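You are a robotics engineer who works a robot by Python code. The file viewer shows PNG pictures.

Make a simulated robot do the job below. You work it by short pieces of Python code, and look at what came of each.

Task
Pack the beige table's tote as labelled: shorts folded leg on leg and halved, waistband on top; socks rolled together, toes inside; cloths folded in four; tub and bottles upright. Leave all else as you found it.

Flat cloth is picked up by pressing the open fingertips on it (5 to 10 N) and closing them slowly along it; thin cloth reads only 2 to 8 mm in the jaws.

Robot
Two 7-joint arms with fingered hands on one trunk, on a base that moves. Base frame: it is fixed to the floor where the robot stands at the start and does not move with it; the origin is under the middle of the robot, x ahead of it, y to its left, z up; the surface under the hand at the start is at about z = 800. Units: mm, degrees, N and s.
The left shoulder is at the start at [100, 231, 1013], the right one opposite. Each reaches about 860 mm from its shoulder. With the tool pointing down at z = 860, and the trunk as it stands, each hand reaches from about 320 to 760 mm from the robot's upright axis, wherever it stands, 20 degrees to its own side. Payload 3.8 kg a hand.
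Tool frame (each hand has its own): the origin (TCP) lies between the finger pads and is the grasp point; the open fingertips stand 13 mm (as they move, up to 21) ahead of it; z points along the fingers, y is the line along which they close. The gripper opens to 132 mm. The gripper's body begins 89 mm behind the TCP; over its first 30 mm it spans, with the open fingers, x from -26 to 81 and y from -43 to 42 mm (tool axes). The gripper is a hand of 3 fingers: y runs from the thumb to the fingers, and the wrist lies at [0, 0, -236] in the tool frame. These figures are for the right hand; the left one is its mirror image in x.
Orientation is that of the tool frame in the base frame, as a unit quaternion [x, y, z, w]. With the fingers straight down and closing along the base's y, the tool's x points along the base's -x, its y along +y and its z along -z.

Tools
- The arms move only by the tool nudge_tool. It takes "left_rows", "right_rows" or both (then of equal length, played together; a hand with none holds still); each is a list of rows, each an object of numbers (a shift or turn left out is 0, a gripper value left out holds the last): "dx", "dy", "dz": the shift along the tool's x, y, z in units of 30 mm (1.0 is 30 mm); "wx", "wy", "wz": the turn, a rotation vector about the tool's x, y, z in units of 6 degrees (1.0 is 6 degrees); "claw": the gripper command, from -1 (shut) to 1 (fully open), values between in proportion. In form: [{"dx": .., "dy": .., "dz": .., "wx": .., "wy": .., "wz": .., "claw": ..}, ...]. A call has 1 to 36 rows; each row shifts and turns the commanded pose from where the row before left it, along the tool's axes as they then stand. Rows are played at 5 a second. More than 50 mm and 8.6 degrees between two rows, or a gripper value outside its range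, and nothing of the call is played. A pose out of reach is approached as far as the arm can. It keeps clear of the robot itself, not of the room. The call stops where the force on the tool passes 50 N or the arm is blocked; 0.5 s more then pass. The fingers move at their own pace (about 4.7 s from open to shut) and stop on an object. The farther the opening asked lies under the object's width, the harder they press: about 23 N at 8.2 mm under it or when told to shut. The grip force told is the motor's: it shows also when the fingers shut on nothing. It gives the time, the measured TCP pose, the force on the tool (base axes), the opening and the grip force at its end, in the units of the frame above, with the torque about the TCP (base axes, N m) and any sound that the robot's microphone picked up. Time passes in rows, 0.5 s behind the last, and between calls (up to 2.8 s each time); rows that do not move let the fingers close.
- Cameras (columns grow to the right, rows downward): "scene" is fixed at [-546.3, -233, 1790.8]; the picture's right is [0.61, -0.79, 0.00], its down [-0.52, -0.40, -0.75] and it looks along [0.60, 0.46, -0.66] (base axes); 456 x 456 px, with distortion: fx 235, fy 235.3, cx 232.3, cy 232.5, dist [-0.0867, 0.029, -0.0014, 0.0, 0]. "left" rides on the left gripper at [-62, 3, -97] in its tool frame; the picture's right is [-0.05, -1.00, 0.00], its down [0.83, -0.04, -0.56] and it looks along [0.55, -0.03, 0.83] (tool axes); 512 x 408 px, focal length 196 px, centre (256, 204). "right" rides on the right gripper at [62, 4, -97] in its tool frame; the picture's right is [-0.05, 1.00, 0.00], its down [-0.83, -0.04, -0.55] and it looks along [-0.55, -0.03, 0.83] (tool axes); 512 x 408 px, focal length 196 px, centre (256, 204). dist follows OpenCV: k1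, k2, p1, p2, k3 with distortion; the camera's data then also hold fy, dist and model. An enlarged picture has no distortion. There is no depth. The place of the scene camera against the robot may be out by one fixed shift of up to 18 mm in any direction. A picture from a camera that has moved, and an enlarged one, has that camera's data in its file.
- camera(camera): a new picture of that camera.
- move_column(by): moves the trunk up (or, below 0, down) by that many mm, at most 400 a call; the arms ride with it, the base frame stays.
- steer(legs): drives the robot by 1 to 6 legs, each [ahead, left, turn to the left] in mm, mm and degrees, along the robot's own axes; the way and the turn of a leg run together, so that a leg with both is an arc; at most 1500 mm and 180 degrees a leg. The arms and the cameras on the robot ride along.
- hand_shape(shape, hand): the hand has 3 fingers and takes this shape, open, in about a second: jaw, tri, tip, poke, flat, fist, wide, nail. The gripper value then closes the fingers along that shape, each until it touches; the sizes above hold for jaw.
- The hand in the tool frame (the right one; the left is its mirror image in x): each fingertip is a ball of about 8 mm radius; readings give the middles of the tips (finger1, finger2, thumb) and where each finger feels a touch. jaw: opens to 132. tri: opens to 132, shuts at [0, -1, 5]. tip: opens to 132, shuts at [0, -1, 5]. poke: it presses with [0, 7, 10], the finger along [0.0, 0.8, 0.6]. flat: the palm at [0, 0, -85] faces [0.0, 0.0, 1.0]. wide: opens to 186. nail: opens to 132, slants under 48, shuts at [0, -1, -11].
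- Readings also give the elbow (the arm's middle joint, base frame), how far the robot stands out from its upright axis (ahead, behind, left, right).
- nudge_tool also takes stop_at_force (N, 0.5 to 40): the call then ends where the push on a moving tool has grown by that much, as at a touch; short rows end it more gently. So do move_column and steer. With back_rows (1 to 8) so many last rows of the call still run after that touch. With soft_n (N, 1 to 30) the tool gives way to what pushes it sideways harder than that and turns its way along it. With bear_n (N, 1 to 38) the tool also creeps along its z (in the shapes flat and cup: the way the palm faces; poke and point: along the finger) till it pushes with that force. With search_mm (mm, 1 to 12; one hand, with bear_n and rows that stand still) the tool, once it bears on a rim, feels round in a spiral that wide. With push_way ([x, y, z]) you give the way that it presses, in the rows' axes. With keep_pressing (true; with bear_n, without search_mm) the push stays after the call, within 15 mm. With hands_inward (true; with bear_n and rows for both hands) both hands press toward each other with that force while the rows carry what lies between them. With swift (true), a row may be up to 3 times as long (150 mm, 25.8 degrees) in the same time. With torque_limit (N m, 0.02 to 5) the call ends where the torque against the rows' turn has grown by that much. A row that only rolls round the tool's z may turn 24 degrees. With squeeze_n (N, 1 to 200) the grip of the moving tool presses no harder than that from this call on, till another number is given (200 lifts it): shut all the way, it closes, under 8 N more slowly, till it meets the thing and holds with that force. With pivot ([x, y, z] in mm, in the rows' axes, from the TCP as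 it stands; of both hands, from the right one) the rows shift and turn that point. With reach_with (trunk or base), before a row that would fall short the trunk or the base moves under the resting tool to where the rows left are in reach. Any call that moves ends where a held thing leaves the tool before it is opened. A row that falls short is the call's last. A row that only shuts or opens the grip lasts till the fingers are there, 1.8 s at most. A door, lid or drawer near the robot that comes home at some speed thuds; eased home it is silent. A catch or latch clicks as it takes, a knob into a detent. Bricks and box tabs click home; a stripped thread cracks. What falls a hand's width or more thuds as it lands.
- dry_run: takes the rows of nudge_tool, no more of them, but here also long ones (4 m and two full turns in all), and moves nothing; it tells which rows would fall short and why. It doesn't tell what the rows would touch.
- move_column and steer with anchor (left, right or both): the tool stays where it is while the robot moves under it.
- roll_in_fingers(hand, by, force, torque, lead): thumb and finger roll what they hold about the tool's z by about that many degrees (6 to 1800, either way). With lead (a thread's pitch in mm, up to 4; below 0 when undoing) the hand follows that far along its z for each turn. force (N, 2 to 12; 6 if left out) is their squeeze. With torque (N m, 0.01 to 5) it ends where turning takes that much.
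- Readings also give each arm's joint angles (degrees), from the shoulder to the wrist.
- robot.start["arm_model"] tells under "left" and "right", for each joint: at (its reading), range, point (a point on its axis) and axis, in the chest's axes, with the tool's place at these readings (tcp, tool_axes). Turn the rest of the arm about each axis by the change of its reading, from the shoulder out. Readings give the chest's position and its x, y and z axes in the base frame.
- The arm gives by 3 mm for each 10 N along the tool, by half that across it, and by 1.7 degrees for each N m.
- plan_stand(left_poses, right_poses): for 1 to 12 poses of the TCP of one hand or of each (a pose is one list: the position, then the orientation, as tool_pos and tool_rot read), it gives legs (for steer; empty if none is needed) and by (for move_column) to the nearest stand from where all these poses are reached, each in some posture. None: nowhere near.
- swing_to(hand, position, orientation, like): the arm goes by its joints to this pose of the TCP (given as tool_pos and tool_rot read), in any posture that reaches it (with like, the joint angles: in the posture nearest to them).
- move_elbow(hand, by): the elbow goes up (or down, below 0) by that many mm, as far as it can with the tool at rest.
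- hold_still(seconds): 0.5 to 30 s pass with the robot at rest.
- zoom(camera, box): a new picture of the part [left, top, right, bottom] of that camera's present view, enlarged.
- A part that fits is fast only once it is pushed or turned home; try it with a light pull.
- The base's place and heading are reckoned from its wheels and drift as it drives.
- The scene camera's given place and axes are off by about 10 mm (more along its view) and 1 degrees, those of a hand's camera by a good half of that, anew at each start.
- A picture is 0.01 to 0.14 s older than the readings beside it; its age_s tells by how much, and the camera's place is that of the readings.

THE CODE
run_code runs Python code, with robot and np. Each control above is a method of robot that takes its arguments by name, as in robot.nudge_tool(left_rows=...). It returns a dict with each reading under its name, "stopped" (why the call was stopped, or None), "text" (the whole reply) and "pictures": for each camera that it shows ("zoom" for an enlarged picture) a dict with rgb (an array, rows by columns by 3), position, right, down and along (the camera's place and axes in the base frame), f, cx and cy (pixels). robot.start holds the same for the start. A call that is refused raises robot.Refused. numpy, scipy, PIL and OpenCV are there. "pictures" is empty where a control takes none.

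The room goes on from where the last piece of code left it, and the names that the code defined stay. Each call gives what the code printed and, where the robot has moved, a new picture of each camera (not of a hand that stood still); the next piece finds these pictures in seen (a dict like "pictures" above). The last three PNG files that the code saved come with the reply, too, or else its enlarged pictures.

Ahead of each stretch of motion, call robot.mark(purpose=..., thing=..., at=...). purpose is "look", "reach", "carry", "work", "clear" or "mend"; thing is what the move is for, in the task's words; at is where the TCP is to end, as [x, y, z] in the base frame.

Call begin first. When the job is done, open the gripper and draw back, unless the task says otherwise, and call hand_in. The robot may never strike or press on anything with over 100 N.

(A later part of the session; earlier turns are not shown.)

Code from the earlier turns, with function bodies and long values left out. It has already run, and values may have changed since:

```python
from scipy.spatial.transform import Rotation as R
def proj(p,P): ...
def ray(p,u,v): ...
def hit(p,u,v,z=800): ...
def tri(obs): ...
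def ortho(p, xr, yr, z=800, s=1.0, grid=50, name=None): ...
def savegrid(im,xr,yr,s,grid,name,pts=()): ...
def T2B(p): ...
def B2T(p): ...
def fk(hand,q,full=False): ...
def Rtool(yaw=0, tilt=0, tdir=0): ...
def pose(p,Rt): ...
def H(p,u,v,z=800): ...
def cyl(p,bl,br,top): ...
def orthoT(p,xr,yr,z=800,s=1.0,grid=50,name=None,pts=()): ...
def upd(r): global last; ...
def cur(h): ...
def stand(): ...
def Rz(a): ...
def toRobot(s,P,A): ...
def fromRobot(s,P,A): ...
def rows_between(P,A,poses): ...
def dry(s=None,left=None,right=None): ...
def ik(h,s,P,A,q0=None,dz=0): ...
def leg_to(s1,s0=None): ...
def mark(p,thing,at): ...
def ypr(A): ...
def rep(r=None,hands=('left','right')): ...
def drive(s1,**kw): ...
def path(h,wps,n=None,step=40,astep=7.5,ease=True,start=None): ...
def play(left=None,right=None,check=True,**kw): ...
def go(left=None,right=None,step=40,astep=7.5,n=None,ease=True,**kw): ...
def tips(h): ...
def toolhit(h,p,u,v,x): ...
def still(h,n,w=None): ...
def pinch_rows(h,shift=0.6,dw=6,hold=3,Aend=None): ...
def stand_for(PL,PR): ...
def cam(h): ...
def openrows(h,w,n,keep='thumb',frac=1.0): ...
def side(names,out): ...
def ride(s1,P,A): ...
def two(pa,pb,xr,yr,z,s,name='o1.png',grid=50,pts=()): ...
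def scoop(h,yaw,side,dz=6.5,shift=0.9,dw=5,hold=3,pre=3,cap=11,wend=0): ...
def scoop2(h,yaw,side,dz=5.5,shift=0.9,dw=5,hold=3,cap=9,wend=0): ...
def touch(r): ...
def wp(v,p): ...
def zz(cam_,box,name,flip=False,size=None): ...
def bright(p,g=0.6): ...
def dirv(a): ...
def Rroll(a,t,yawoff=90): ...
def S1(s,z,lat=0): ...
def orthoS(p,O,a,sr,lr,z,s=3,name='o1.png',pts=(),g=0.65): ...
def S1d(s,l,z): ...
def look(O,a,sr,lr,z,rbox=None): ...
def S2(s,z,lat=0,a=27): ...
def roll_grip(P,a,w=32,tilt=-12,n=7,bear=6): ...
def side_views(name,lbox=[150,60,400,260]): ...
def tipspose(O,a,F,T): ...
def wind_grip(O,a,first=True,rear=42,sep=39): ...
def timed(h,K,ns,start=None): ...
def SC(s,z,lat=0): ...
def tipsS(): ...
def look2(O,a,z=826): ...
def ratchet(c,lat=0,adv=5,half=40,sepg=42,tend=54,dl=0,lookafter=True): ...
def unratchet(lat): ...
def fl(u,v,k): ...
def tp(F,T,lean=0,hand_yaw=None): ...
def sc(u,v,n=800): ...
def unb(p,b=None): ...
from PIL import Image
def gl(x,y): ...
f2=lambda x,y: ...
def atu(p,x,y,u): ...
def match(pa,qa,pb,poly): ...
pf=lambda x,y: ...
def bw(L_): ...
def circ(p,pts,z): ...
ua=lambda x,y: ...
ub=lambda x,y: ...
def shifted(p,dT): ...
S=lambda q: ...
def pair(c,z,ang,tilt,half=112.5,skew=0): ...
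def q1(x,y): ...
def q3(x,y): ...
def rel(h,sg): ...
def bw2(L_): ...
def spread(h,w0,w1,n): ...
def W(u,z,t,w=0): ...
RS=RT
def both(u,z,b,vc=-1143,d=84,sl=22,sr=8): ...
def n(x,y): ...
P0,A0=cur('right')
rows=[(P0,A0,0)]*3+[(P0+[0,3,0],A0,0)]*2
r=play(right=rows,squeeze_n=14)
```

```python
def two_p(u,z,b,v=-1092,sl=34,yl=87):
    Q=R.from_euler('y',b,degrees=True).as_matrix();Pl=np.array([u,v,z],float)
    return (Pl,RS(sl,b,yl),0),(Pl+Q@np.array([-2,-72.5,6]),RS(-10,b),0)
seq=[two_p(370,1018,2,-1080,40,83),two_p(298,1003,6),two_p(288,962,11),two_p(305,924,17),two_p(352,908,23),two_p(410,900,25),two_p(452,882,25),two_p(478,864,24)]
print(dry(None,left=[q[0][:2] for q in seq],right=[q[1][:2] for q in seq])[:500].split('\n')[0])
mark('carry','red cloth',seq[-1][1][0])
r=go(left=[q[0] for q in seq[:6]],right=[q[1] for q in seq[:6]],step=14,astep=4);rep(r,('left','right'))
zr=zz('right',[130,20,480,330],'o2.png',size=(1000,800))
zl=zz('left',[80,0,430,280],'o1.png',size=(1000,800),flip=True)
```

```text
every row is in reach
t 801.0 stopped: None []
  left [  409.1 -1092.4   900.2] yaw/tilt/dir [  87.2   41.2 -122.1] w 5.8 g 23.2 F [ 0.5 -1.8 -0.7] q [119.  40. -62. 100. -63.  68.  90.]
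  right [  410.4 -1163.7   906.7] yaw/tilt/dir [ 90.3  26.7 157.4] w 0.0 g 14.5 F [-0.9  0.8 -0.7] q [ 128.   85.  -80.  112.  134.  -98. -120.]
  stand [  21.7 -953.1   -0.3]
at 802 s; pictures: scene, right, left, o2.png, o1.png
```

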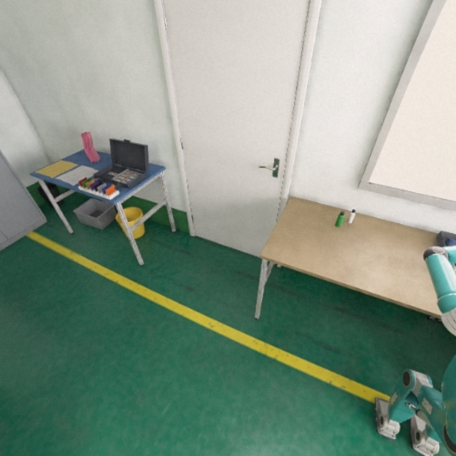

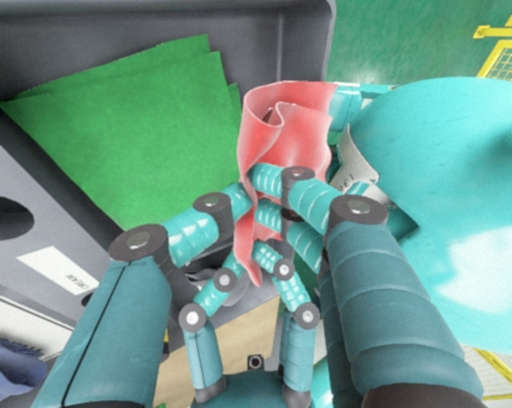

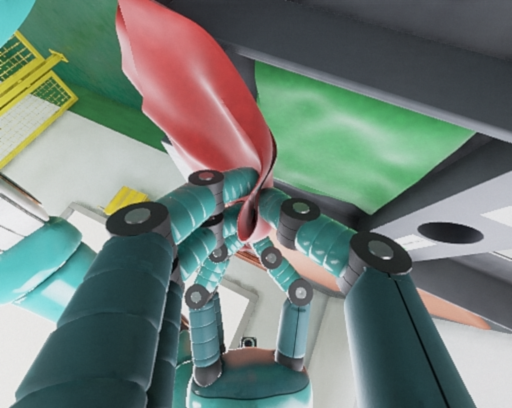

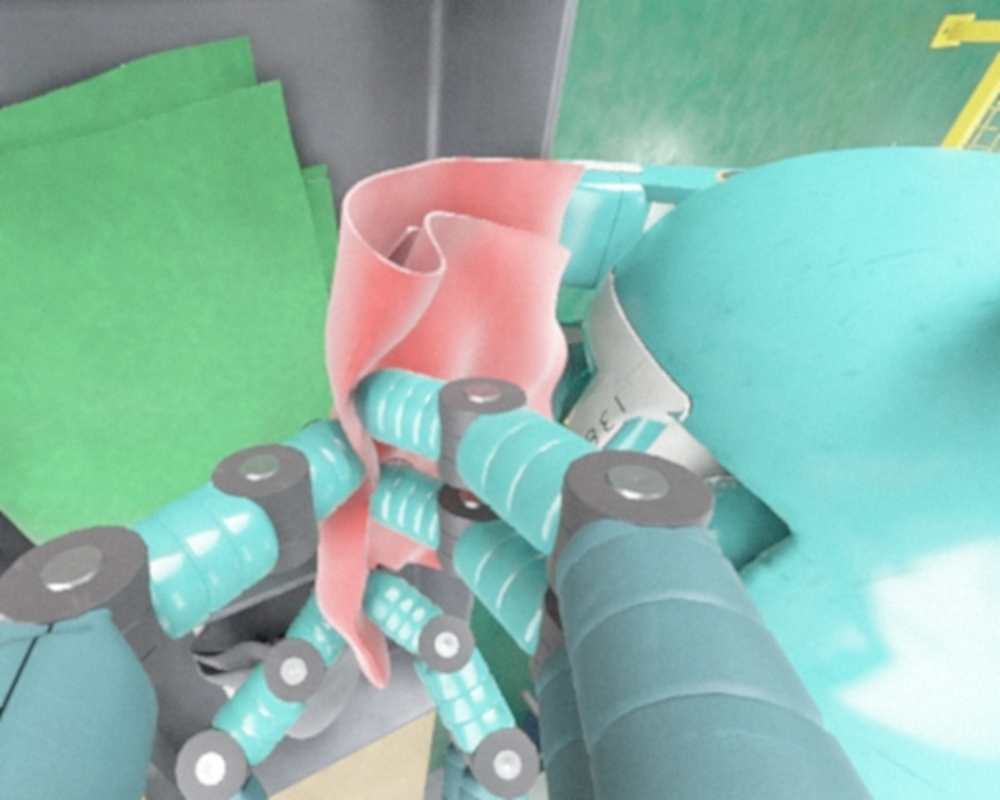

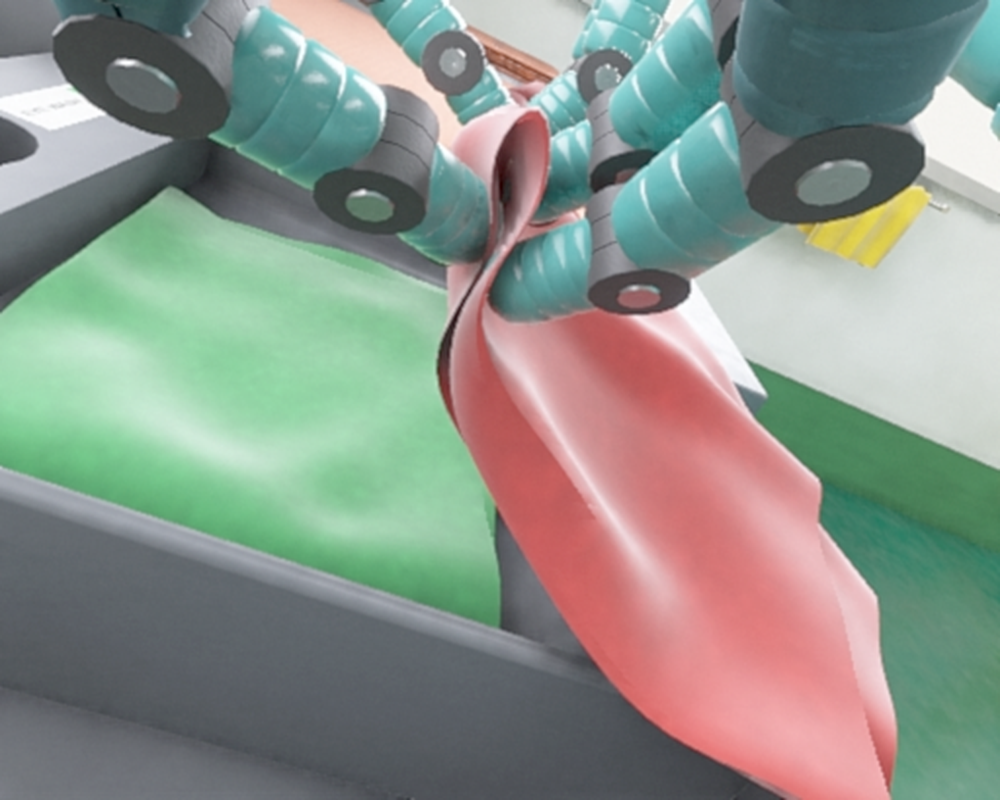

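```python
pl=cam('left');pr=cam('right')
two(pl,pr,(270,450),(-1260,-1000),868,2.6,grid=20)
zl=zz('left',[60,0,300,190],'o2.png',size=(1000,800),flip=True)
```

```text
at 802 s; pictures: o1.png, o2.png
```

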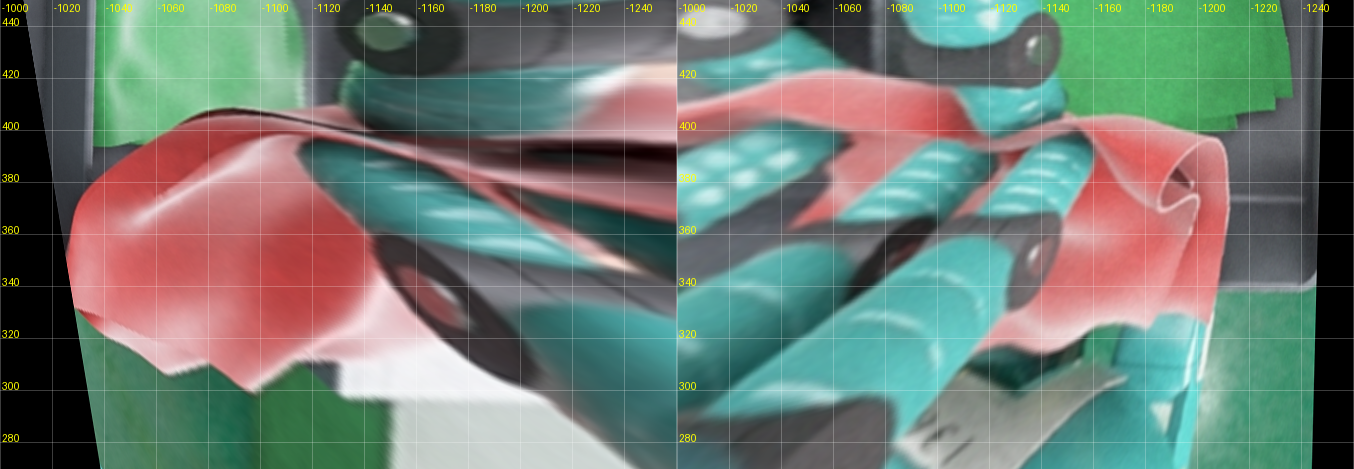

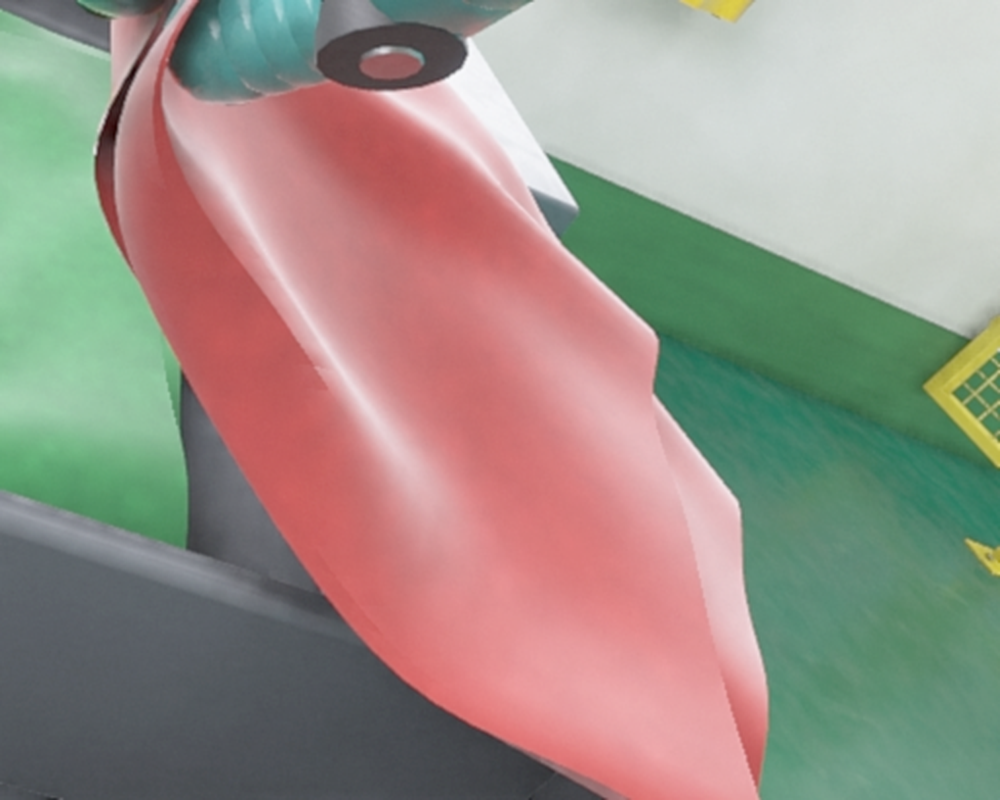

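```python
seq=[two_p(420,898,25,-1107,41),two_p(450,886,25,-1112,44),two_p(478,868,24,-1112,44)]
r=go(left=[q[0] for q in seq],right=[q[1] for q in seq],step=10,astep=3,stop_at_force=8);rep(r,('left','right'))
zr=zz('right',[130,20,480,330],'o2.png',size=(1000,800))
zl=zz('left',[60,0,410,280],'o3.png',size=(1000,800),flip=True)
pr=cam('right');orthoT(pr,(320,560),(-1270,-1020),z=820,s=3.4,grid=20,name='o1.png')
```

```text
t 806.5 stopped: None []
  left [  478.4 -1111.8   867.8] yaw/tilt/dir [  87.7   49.2 -113.1] w 5.6 g 22.8 F [ 0.6 -2.6 -0.6] q [111.  37. -61.  90. -65.  62.  77.]
  right [  478.6 -1184.3   874. ] yaw/tilt/dir [ 89.9  26.1 155.7] w 0.0 g 13.9 F [-1.   2.  -0.7] q [ 123.   80.  -80.   97.  127. -100. -130.]
  stand [  21.7 -953.1   -0.3]
at 807 s; pictures: scene, right, left, o2.png, o3.png, o1.png
```

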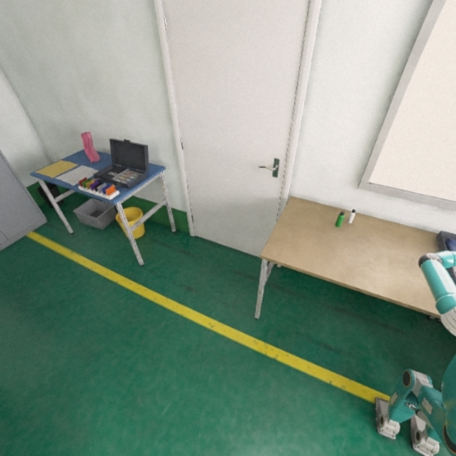

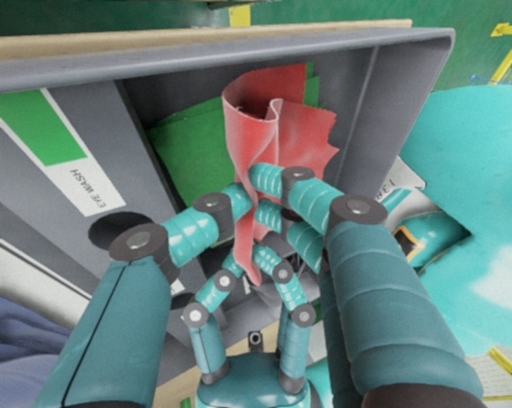

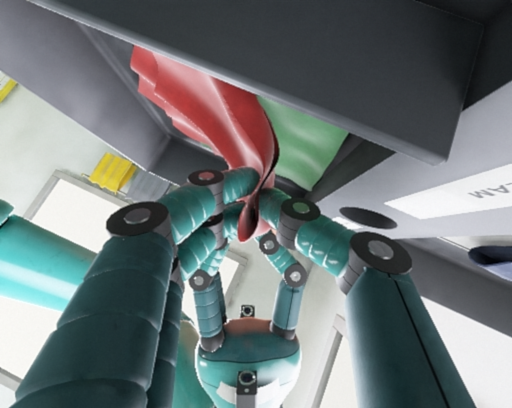

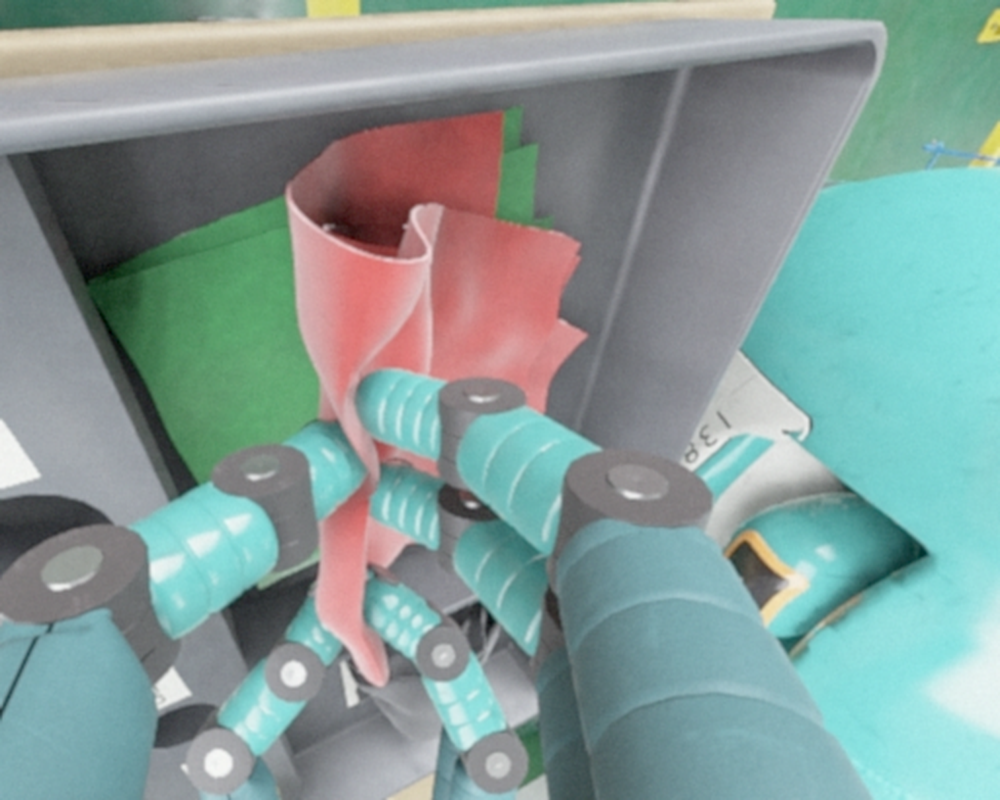

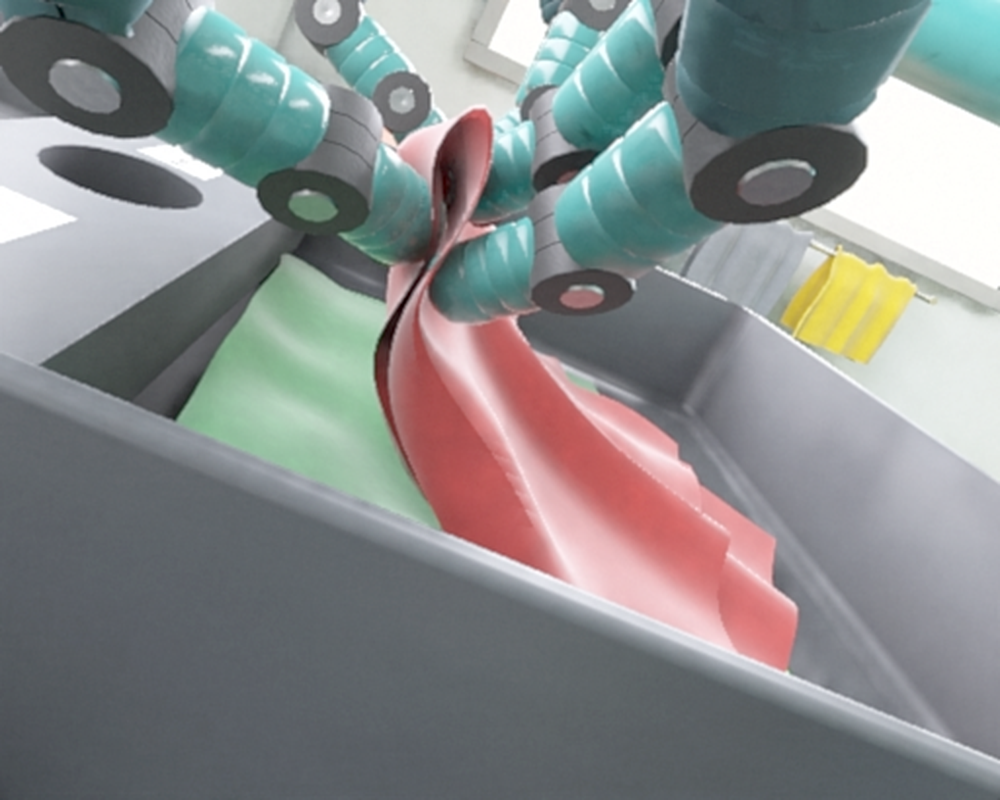

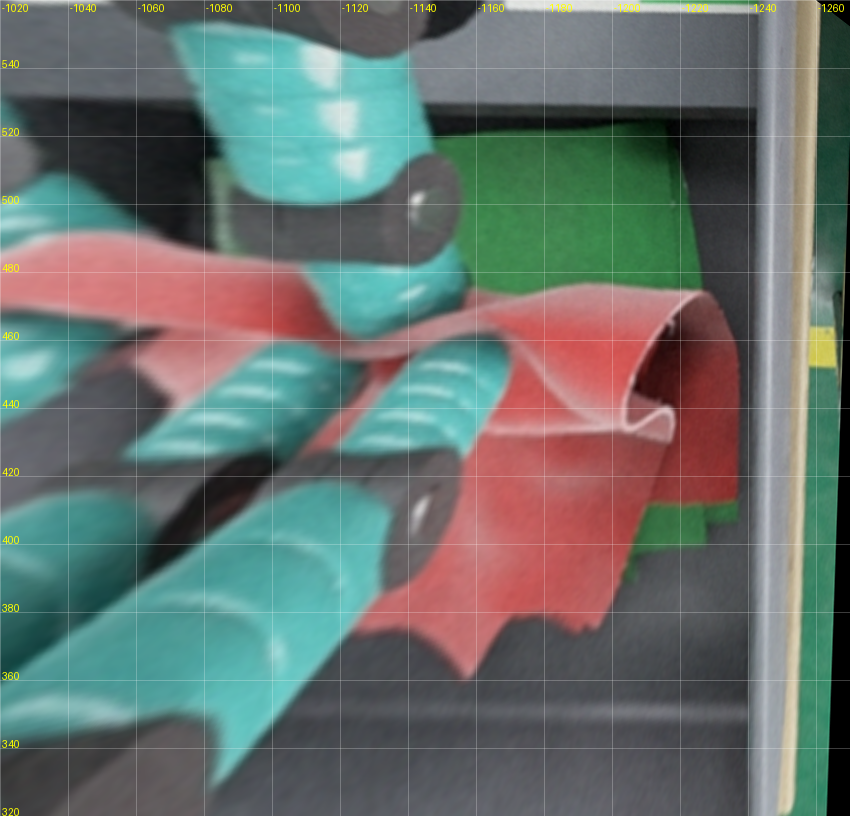

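```python
mark('mend','red cloth',[462,-1202,850])
P0,A0=cur('right')
rows=timed('right',[(P0+[-2,0,0],A0,18),(np.array([468,-1194,870.]),RS(-10,14),44),(np.array([464,-1200,866.]),RS(-9,6),58),(np.array([464,-1200,866.]),RS(-9,6),58)],[3,4,3,1])
r=play(right=rows,squeeze_n=200);rep(r,('left','right'))
zr=zz('right',[130,20,480,330],'o2.png',size=(1000,800))
zl=zz('left',[100,40,400,280],'o3.png',size=(1000,800),flip=True)
pr=cam('right');orthoT(pr,(350,540),(-1270,-1120),z=845,s=5,grid=10,name='o1.png');print(tips('right'))
```

```text
t 810.2 stopped: None []
  left [  479.1 -1111.6   867.8] yaw/tilt/dir [  87.7   49.2 -113. ] w 5.0 g 22.8 F [ 0.5 -0.5 -0.8] q [111.  38. -61.  90. -65.  62.  78.]
  right [  464. -1200.   866.] yaw/tilt/dir [ 90.1  10.8 123.2] w 57.6 g 0.0 F [-0.7 -0.1 -0.5] q [ 124.   92.  -78.  117.  116.  -87. -127.]
  stand [  21.7 -953.1   -0.3]
[array([  426.2, -1211.1,   863.3]), array([  426.8, -1188.1,   867.6]), array([  501.5, -1198.9,   858.3])]
at 810 s; pictures: scene, right, o2.png, o3.png, o1.png
```

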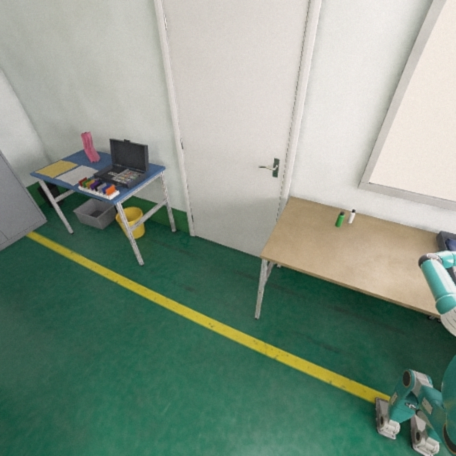

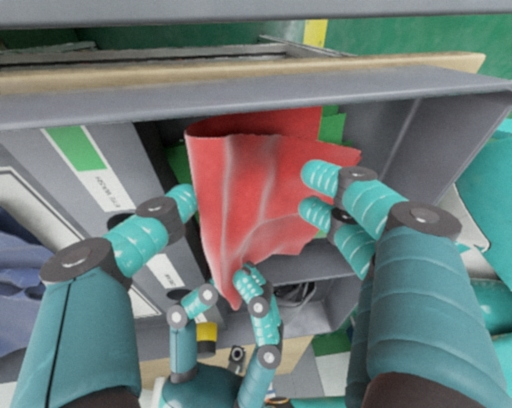

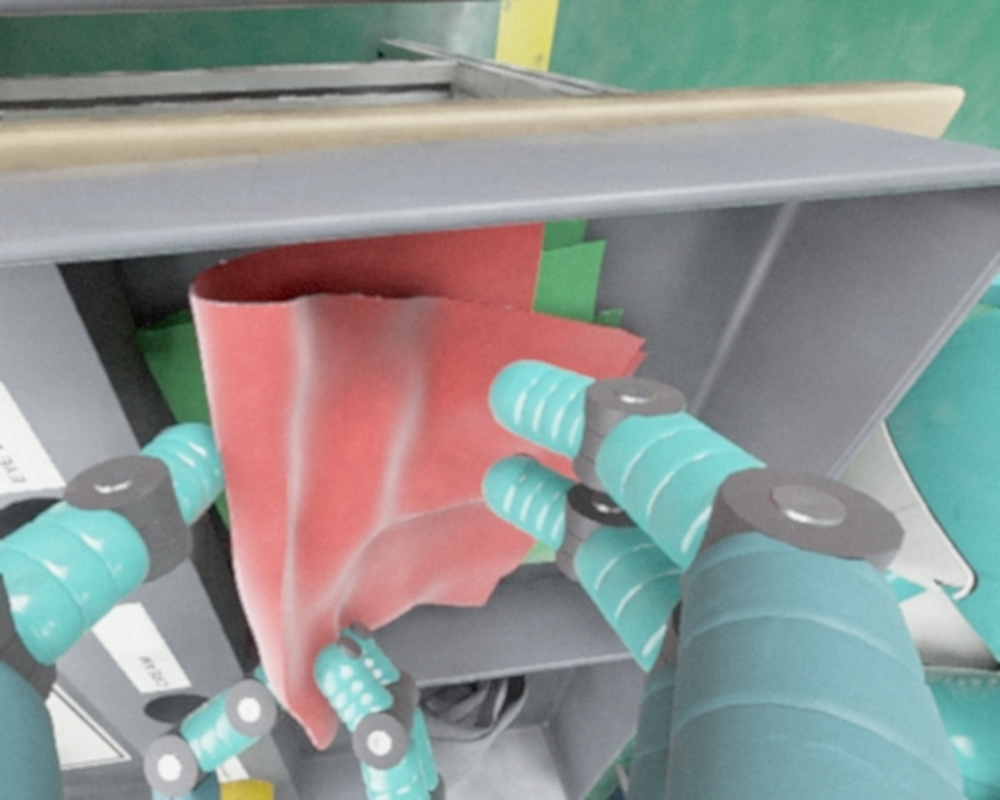

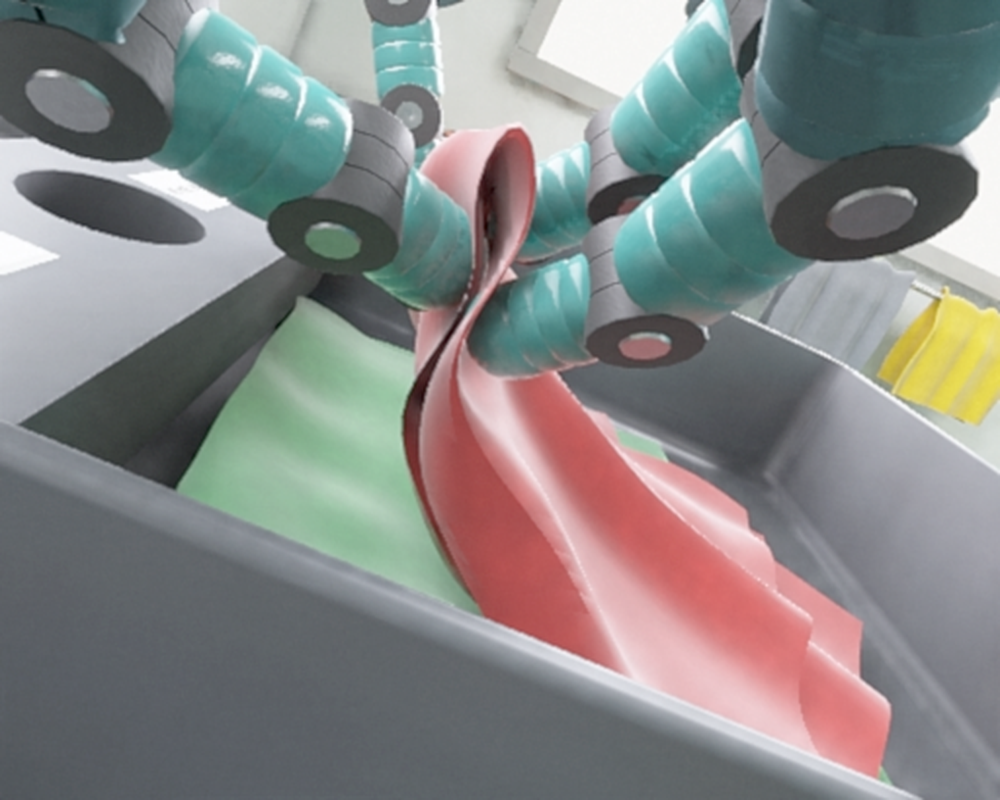

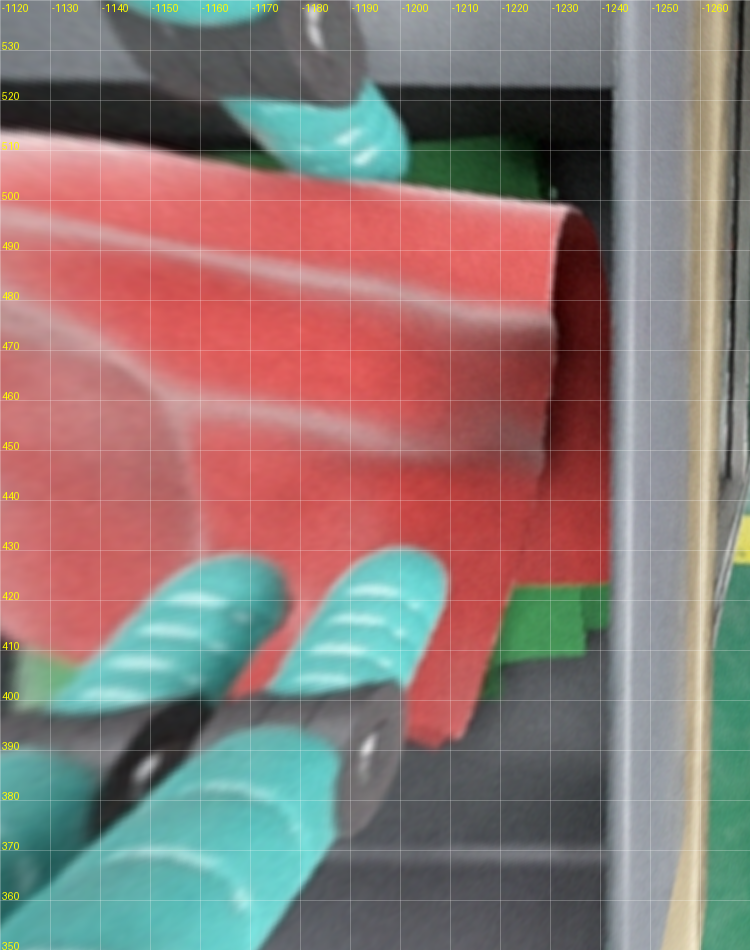

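```python
zrA=zz('right',[160,85,380,215],'t1.png',size=(1100,877))
r=play(right=timed('right',[(np.array([476,-1202,873.]),RS(-8,3),48),(np.array([487,-1202,872.]),RS(-8,0),31)],[2,4]));rep(r,('right',))
zrB=zz('right',[200,85,420,215],'t2.png',size=(1100,877))
Image.open('t1.png').save('o1.png');Image.open('t2.png').save('o2.png')
```

```text
t 811.8 stopped: None []
  right [  487.6 -1202.5   872. ] yaw/tilt/dir [89.9  7.9 91.4] w 29.8 g 0.0 F [-0.8 -0.1 -0.6] q [ 124.   92.  -77.  116.  112.  -86. -127.]
  stand [  21.7 -953.1   -0.3]
at 812 s; pictures: scene, right, t2.png, o1.png, o2.png
```

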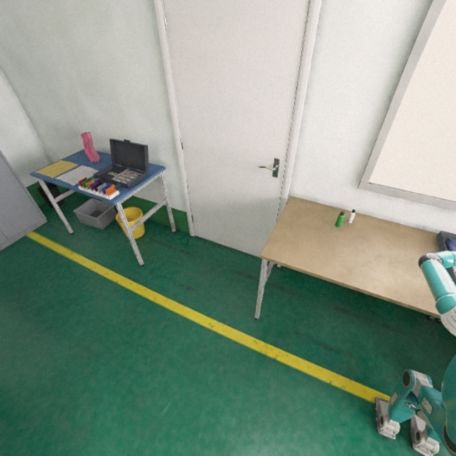

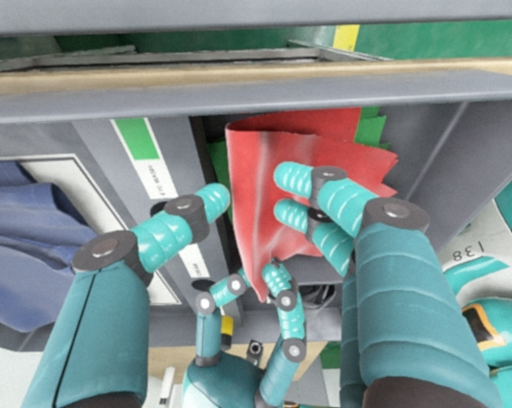

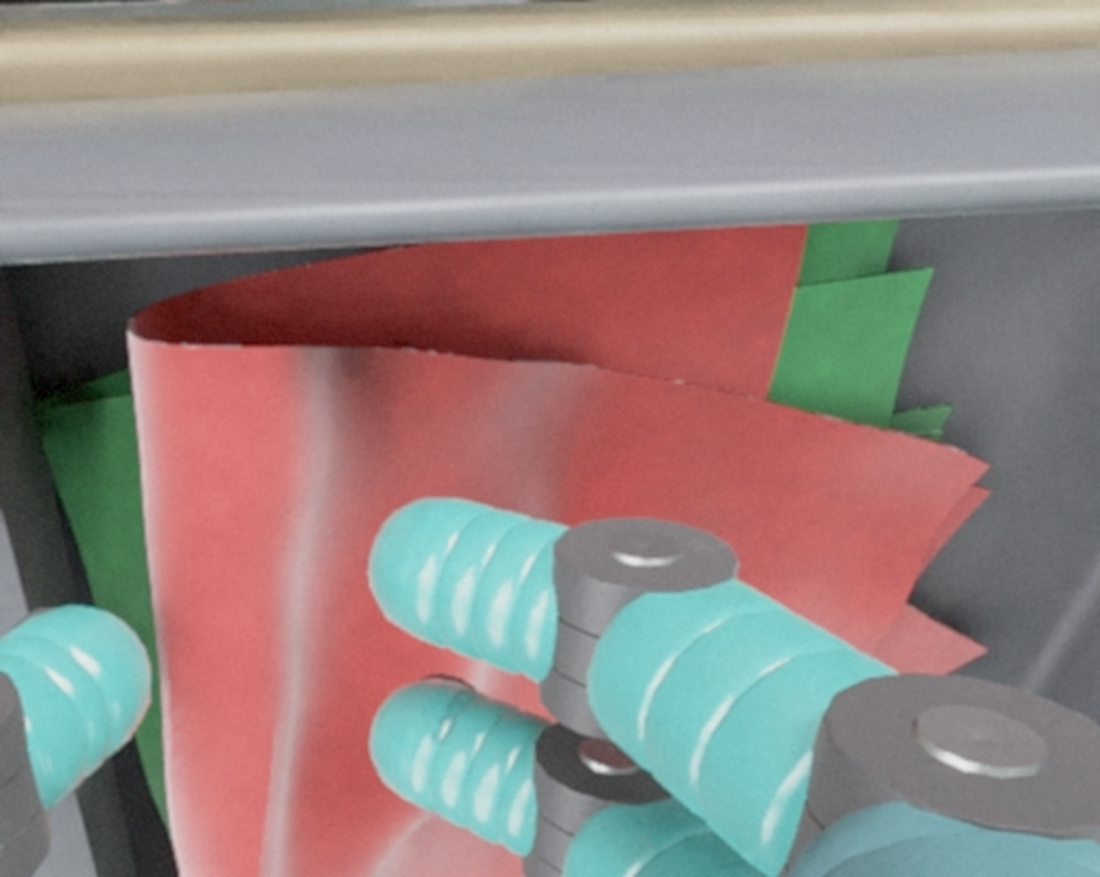

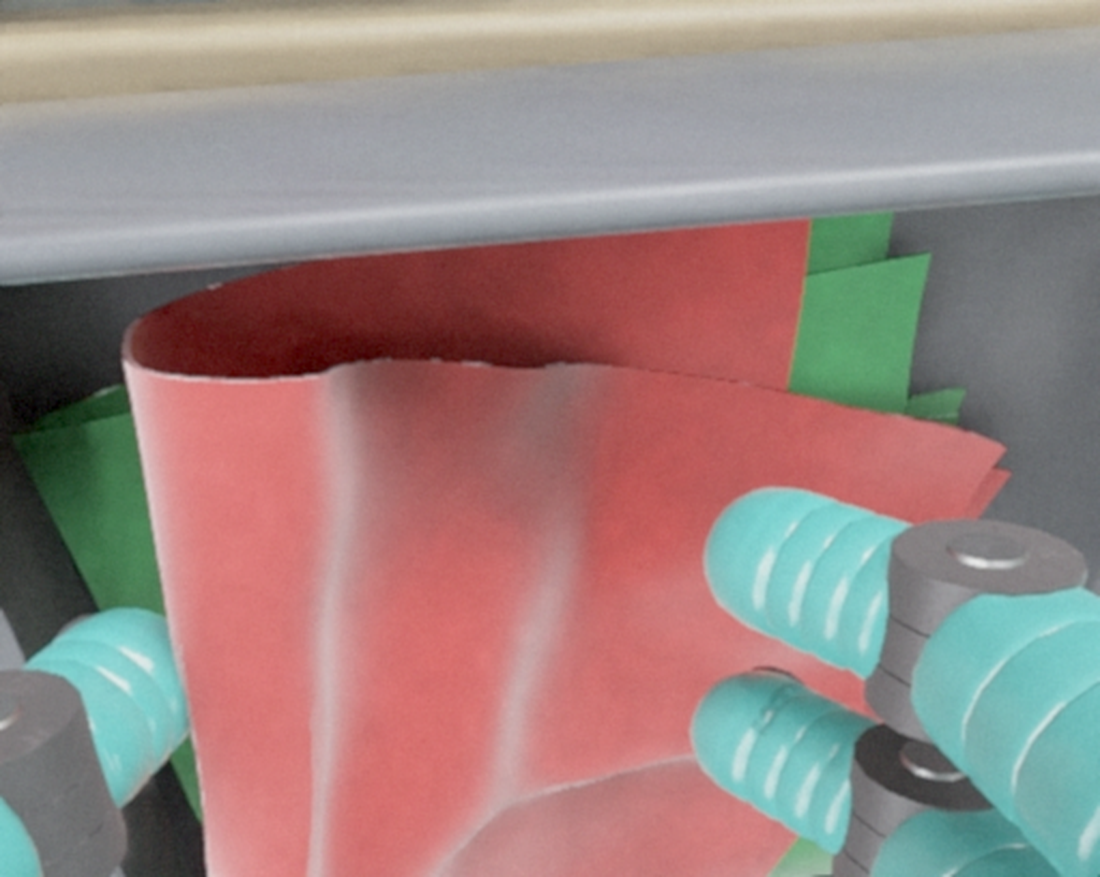

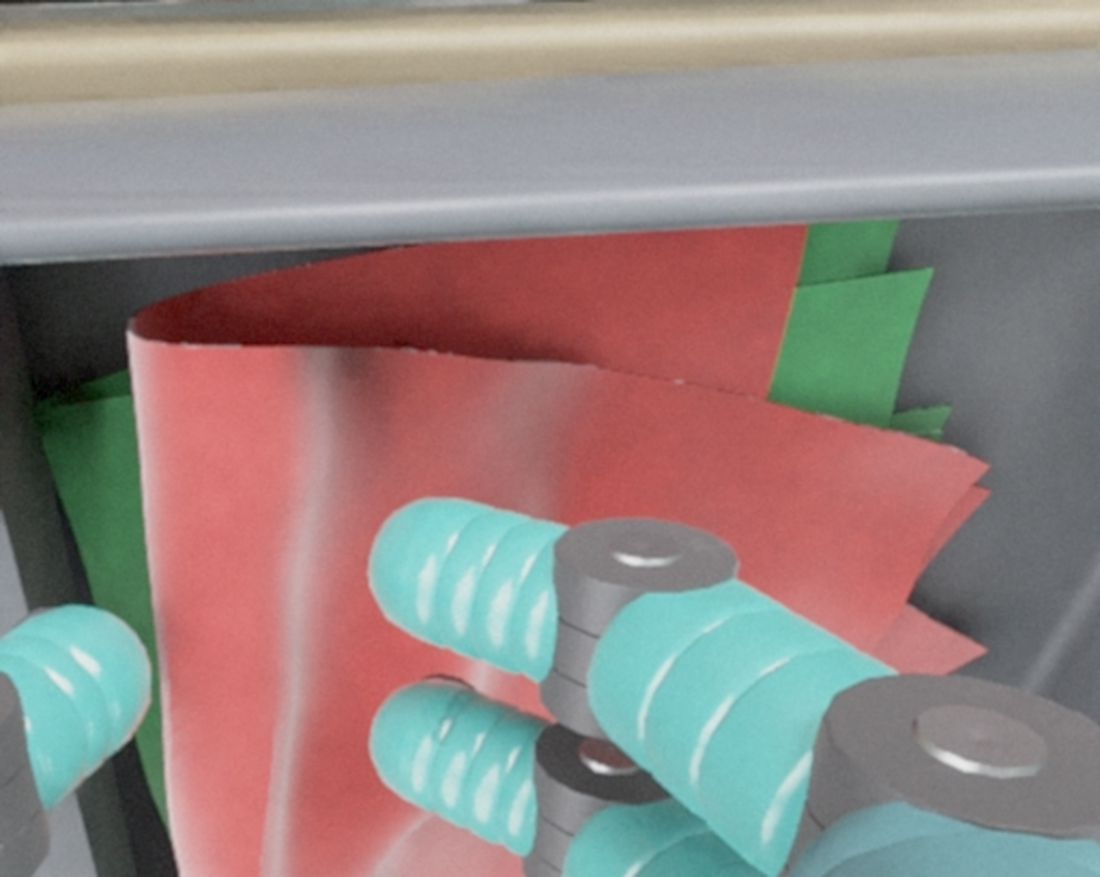

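```python
def m(x,y): return (x*512/1100,y*408/877)
for nm,a,b in (('far',(125,355),(130,330)),('rip1',(335,372),(320,346)),('rip2',(575,366),(560,364)),('LU',(1005,447),(990,465)),('LL',(1010,472),(990,490)),('green c',(930,255),(932,268)),('green far',(15,435),(36,408)),('low edge',(810,219),(806,225))):
    X,e=tri([(zrA,*m(*a)),(zrB,*m(*b))]);print(nm,B2T(X).round(),np.round(e,1))
print(tips('right'))
zl=zz('left',[200,130,330,290],'o3.png',size=(1000,800),flip=True)
```

```text
far [  510. -1219.   803.] [0.8 0.8]
rip1 [  479. -1215.   805.] [1.4 1.4]
rip2 [  443. -1214.   813.] [0.2 0.2]
LU [  377. -1199.   824.] [0. 0.]
LL [  373. -1192.   820.] [0.1 0.1]
green c [  395. -1228.   821.] [0.1 0.1]
green far [  523. -1215.   820.] [0. 0.]
low edge [  407. -1230.   807.] [0.5 0.5]
[array([  466. , -1213.5,   865.3]), array([  465.7, -1190.3,   868.6]), array([  508. , -1201.5,   868.8])]
at 812 s; pictures: o3.png
```

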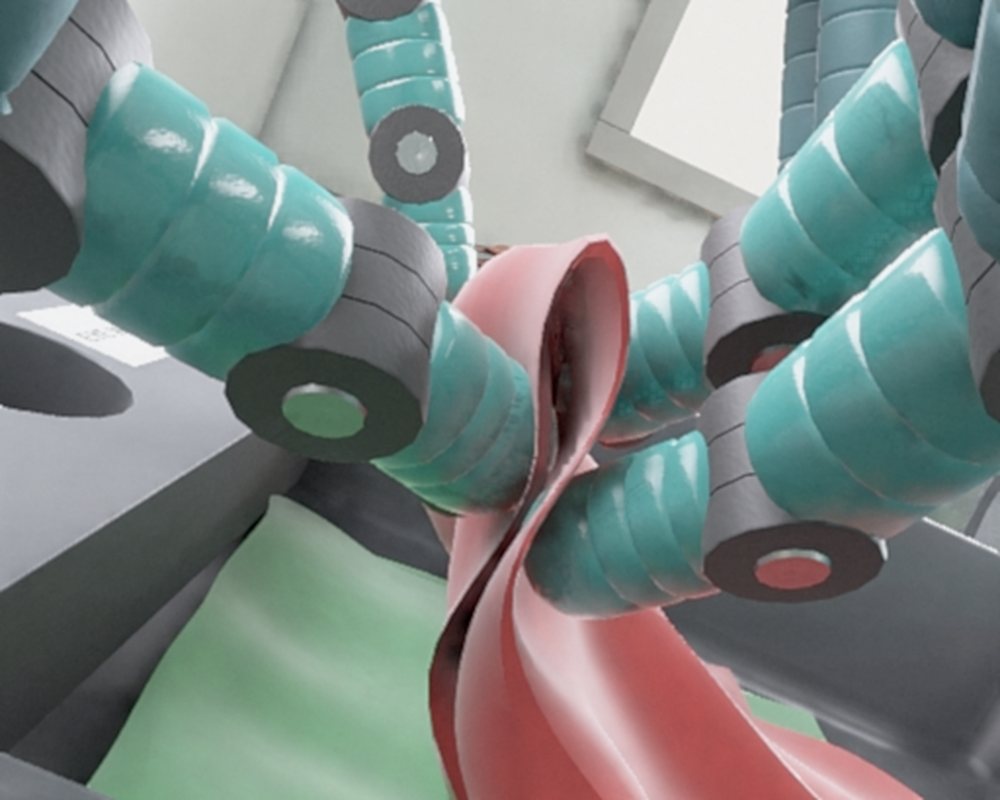

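```python
A=RS(-8,0);P=np.array([487.5,-1202,853.])
r=play(right=timed('right',[(P,A,31)],[4]),stop_at_force=5)
zrC=zz('right',[200,60,460,260],'o1.png',size=(1000,800))
r=play(right=pinch_rows('right',shift=-0.8,dw=5,hold=3));rep(r,('left','right'))
zr=zz('right',[170,40,450,270],'o2.png',size=(1000,800))
zl=zz('left',[100,40,400,280],'o3.png',size=(1000,800),flip=True)
```

```text
t 815.1 stopped: None []
  left [  478.8 -1111.8   867.8] yaw/tilt/dir [  87.7   49.2 -113.1] w 5.0 g 22.7 F [ 0.4 -1.2 -1.1] q [111.  38. -61.  90. -65.  62.  78.]
  right [  474.5 -1202.    852.9] yaw/tilt/dir [90.   8.1 88.4] w 7.0 g 22.5 F [-0.8  0.7 -0.5] q [ 122.   94.  -77.  121.  110.  -82. -126.]
  stand [  21.7 -953.1   -0.3]
at 815 s; pictures: scene, right, o1.png, o2.png, o3.png
```

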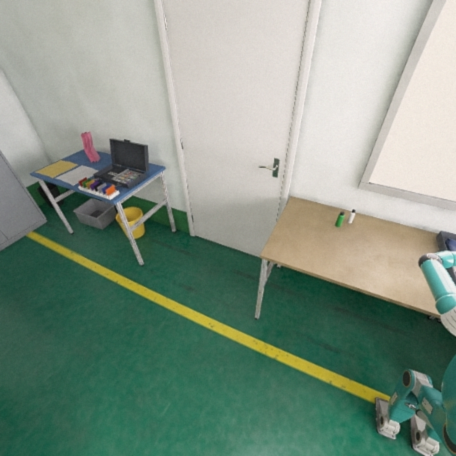

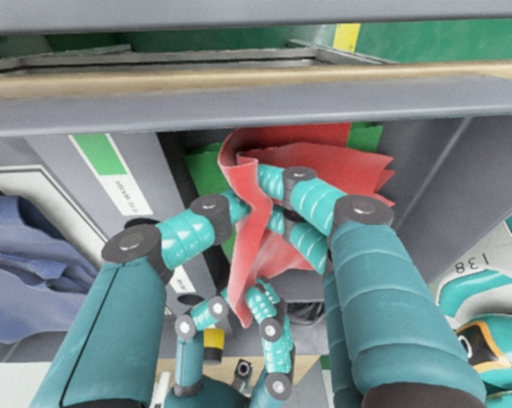

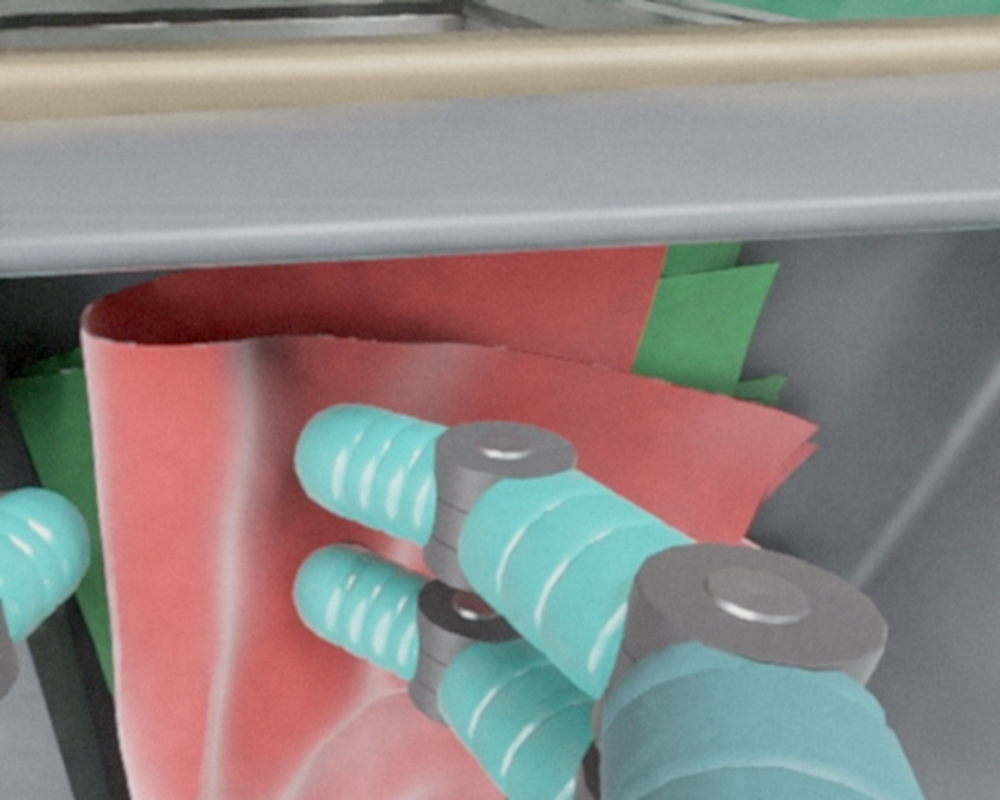

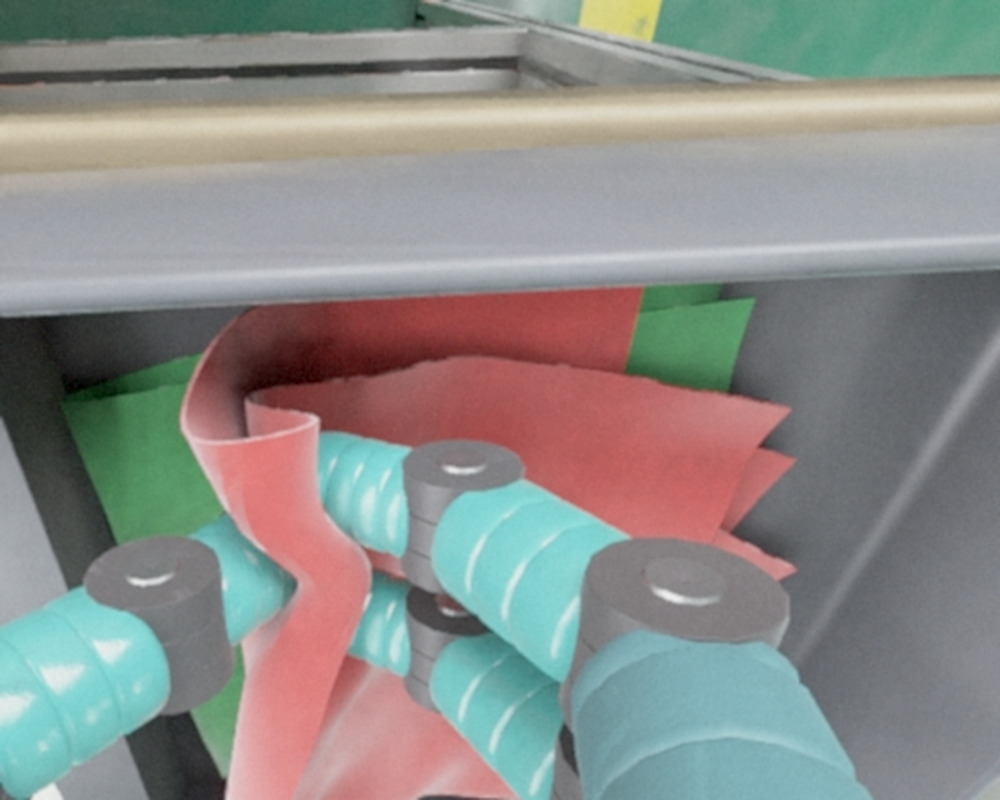

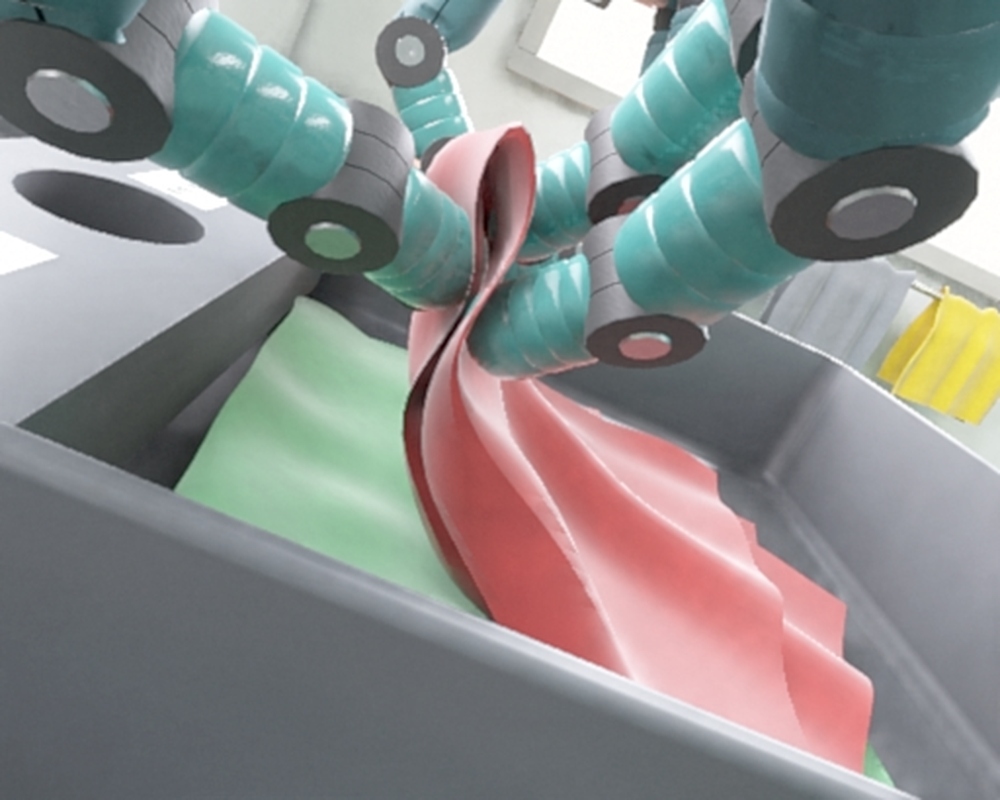

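```python
def two_q(u,z,b,v=-1098,sl=46,yl=88,br=None):
    Q=R.from_euler('y',b,degrees=True).as_matrix();Pl=np.array([u,v,z],float)
    return (Pl,RS(sl,b,yl),0),(Pl+Q@np.array([0,-89,-7]),RS(-8,b if br is None else br),0)
seq=[two_q(462,900,17,-1108,45,br=4),two_q(420,945,8,-1100,br=3),two_q(378,968,2)]
print(dry(None,left=[q[0][:2] for q in seq],right=[q[1][:2] for q in seq])[:500].split('\n')[0])
r=go(left=[q[0] for q in seq],right=[q[1] for q in seq],step=14,astep=4);rep(r,('left','right'))
zr=zz('right',[140,40,400,300],'o2.png',size=(1000,800))
zl=zz('left',[100,0,400,250],'o3.png',size=(1000,800),flip=True)
```

```text
every row is in reach
t 818.0 stopped: None []
  left [  376.9 -1097.8   967.7] yaw/tilt/dir [ 88.6  45.8 -91.8] w 5.0 g 22.5 F [ 0.8 -0.4 -1.1] q [128.  48. -61. 122. -84.  55. 107.]
  right [  377.8 -1186.6   961.1] yaw/tilt/dir [ 90.4   8.1 105.7] w 6.8 g 23.0 F [-0.6 -0.1 -0.8] q [ 136.   99.  -68.  129.  128.  -97. -114.]
  stand [  21.7 -953.1   -0.3]
at 819 s; pictures: scene, right, left, o2.png, o3.png
```

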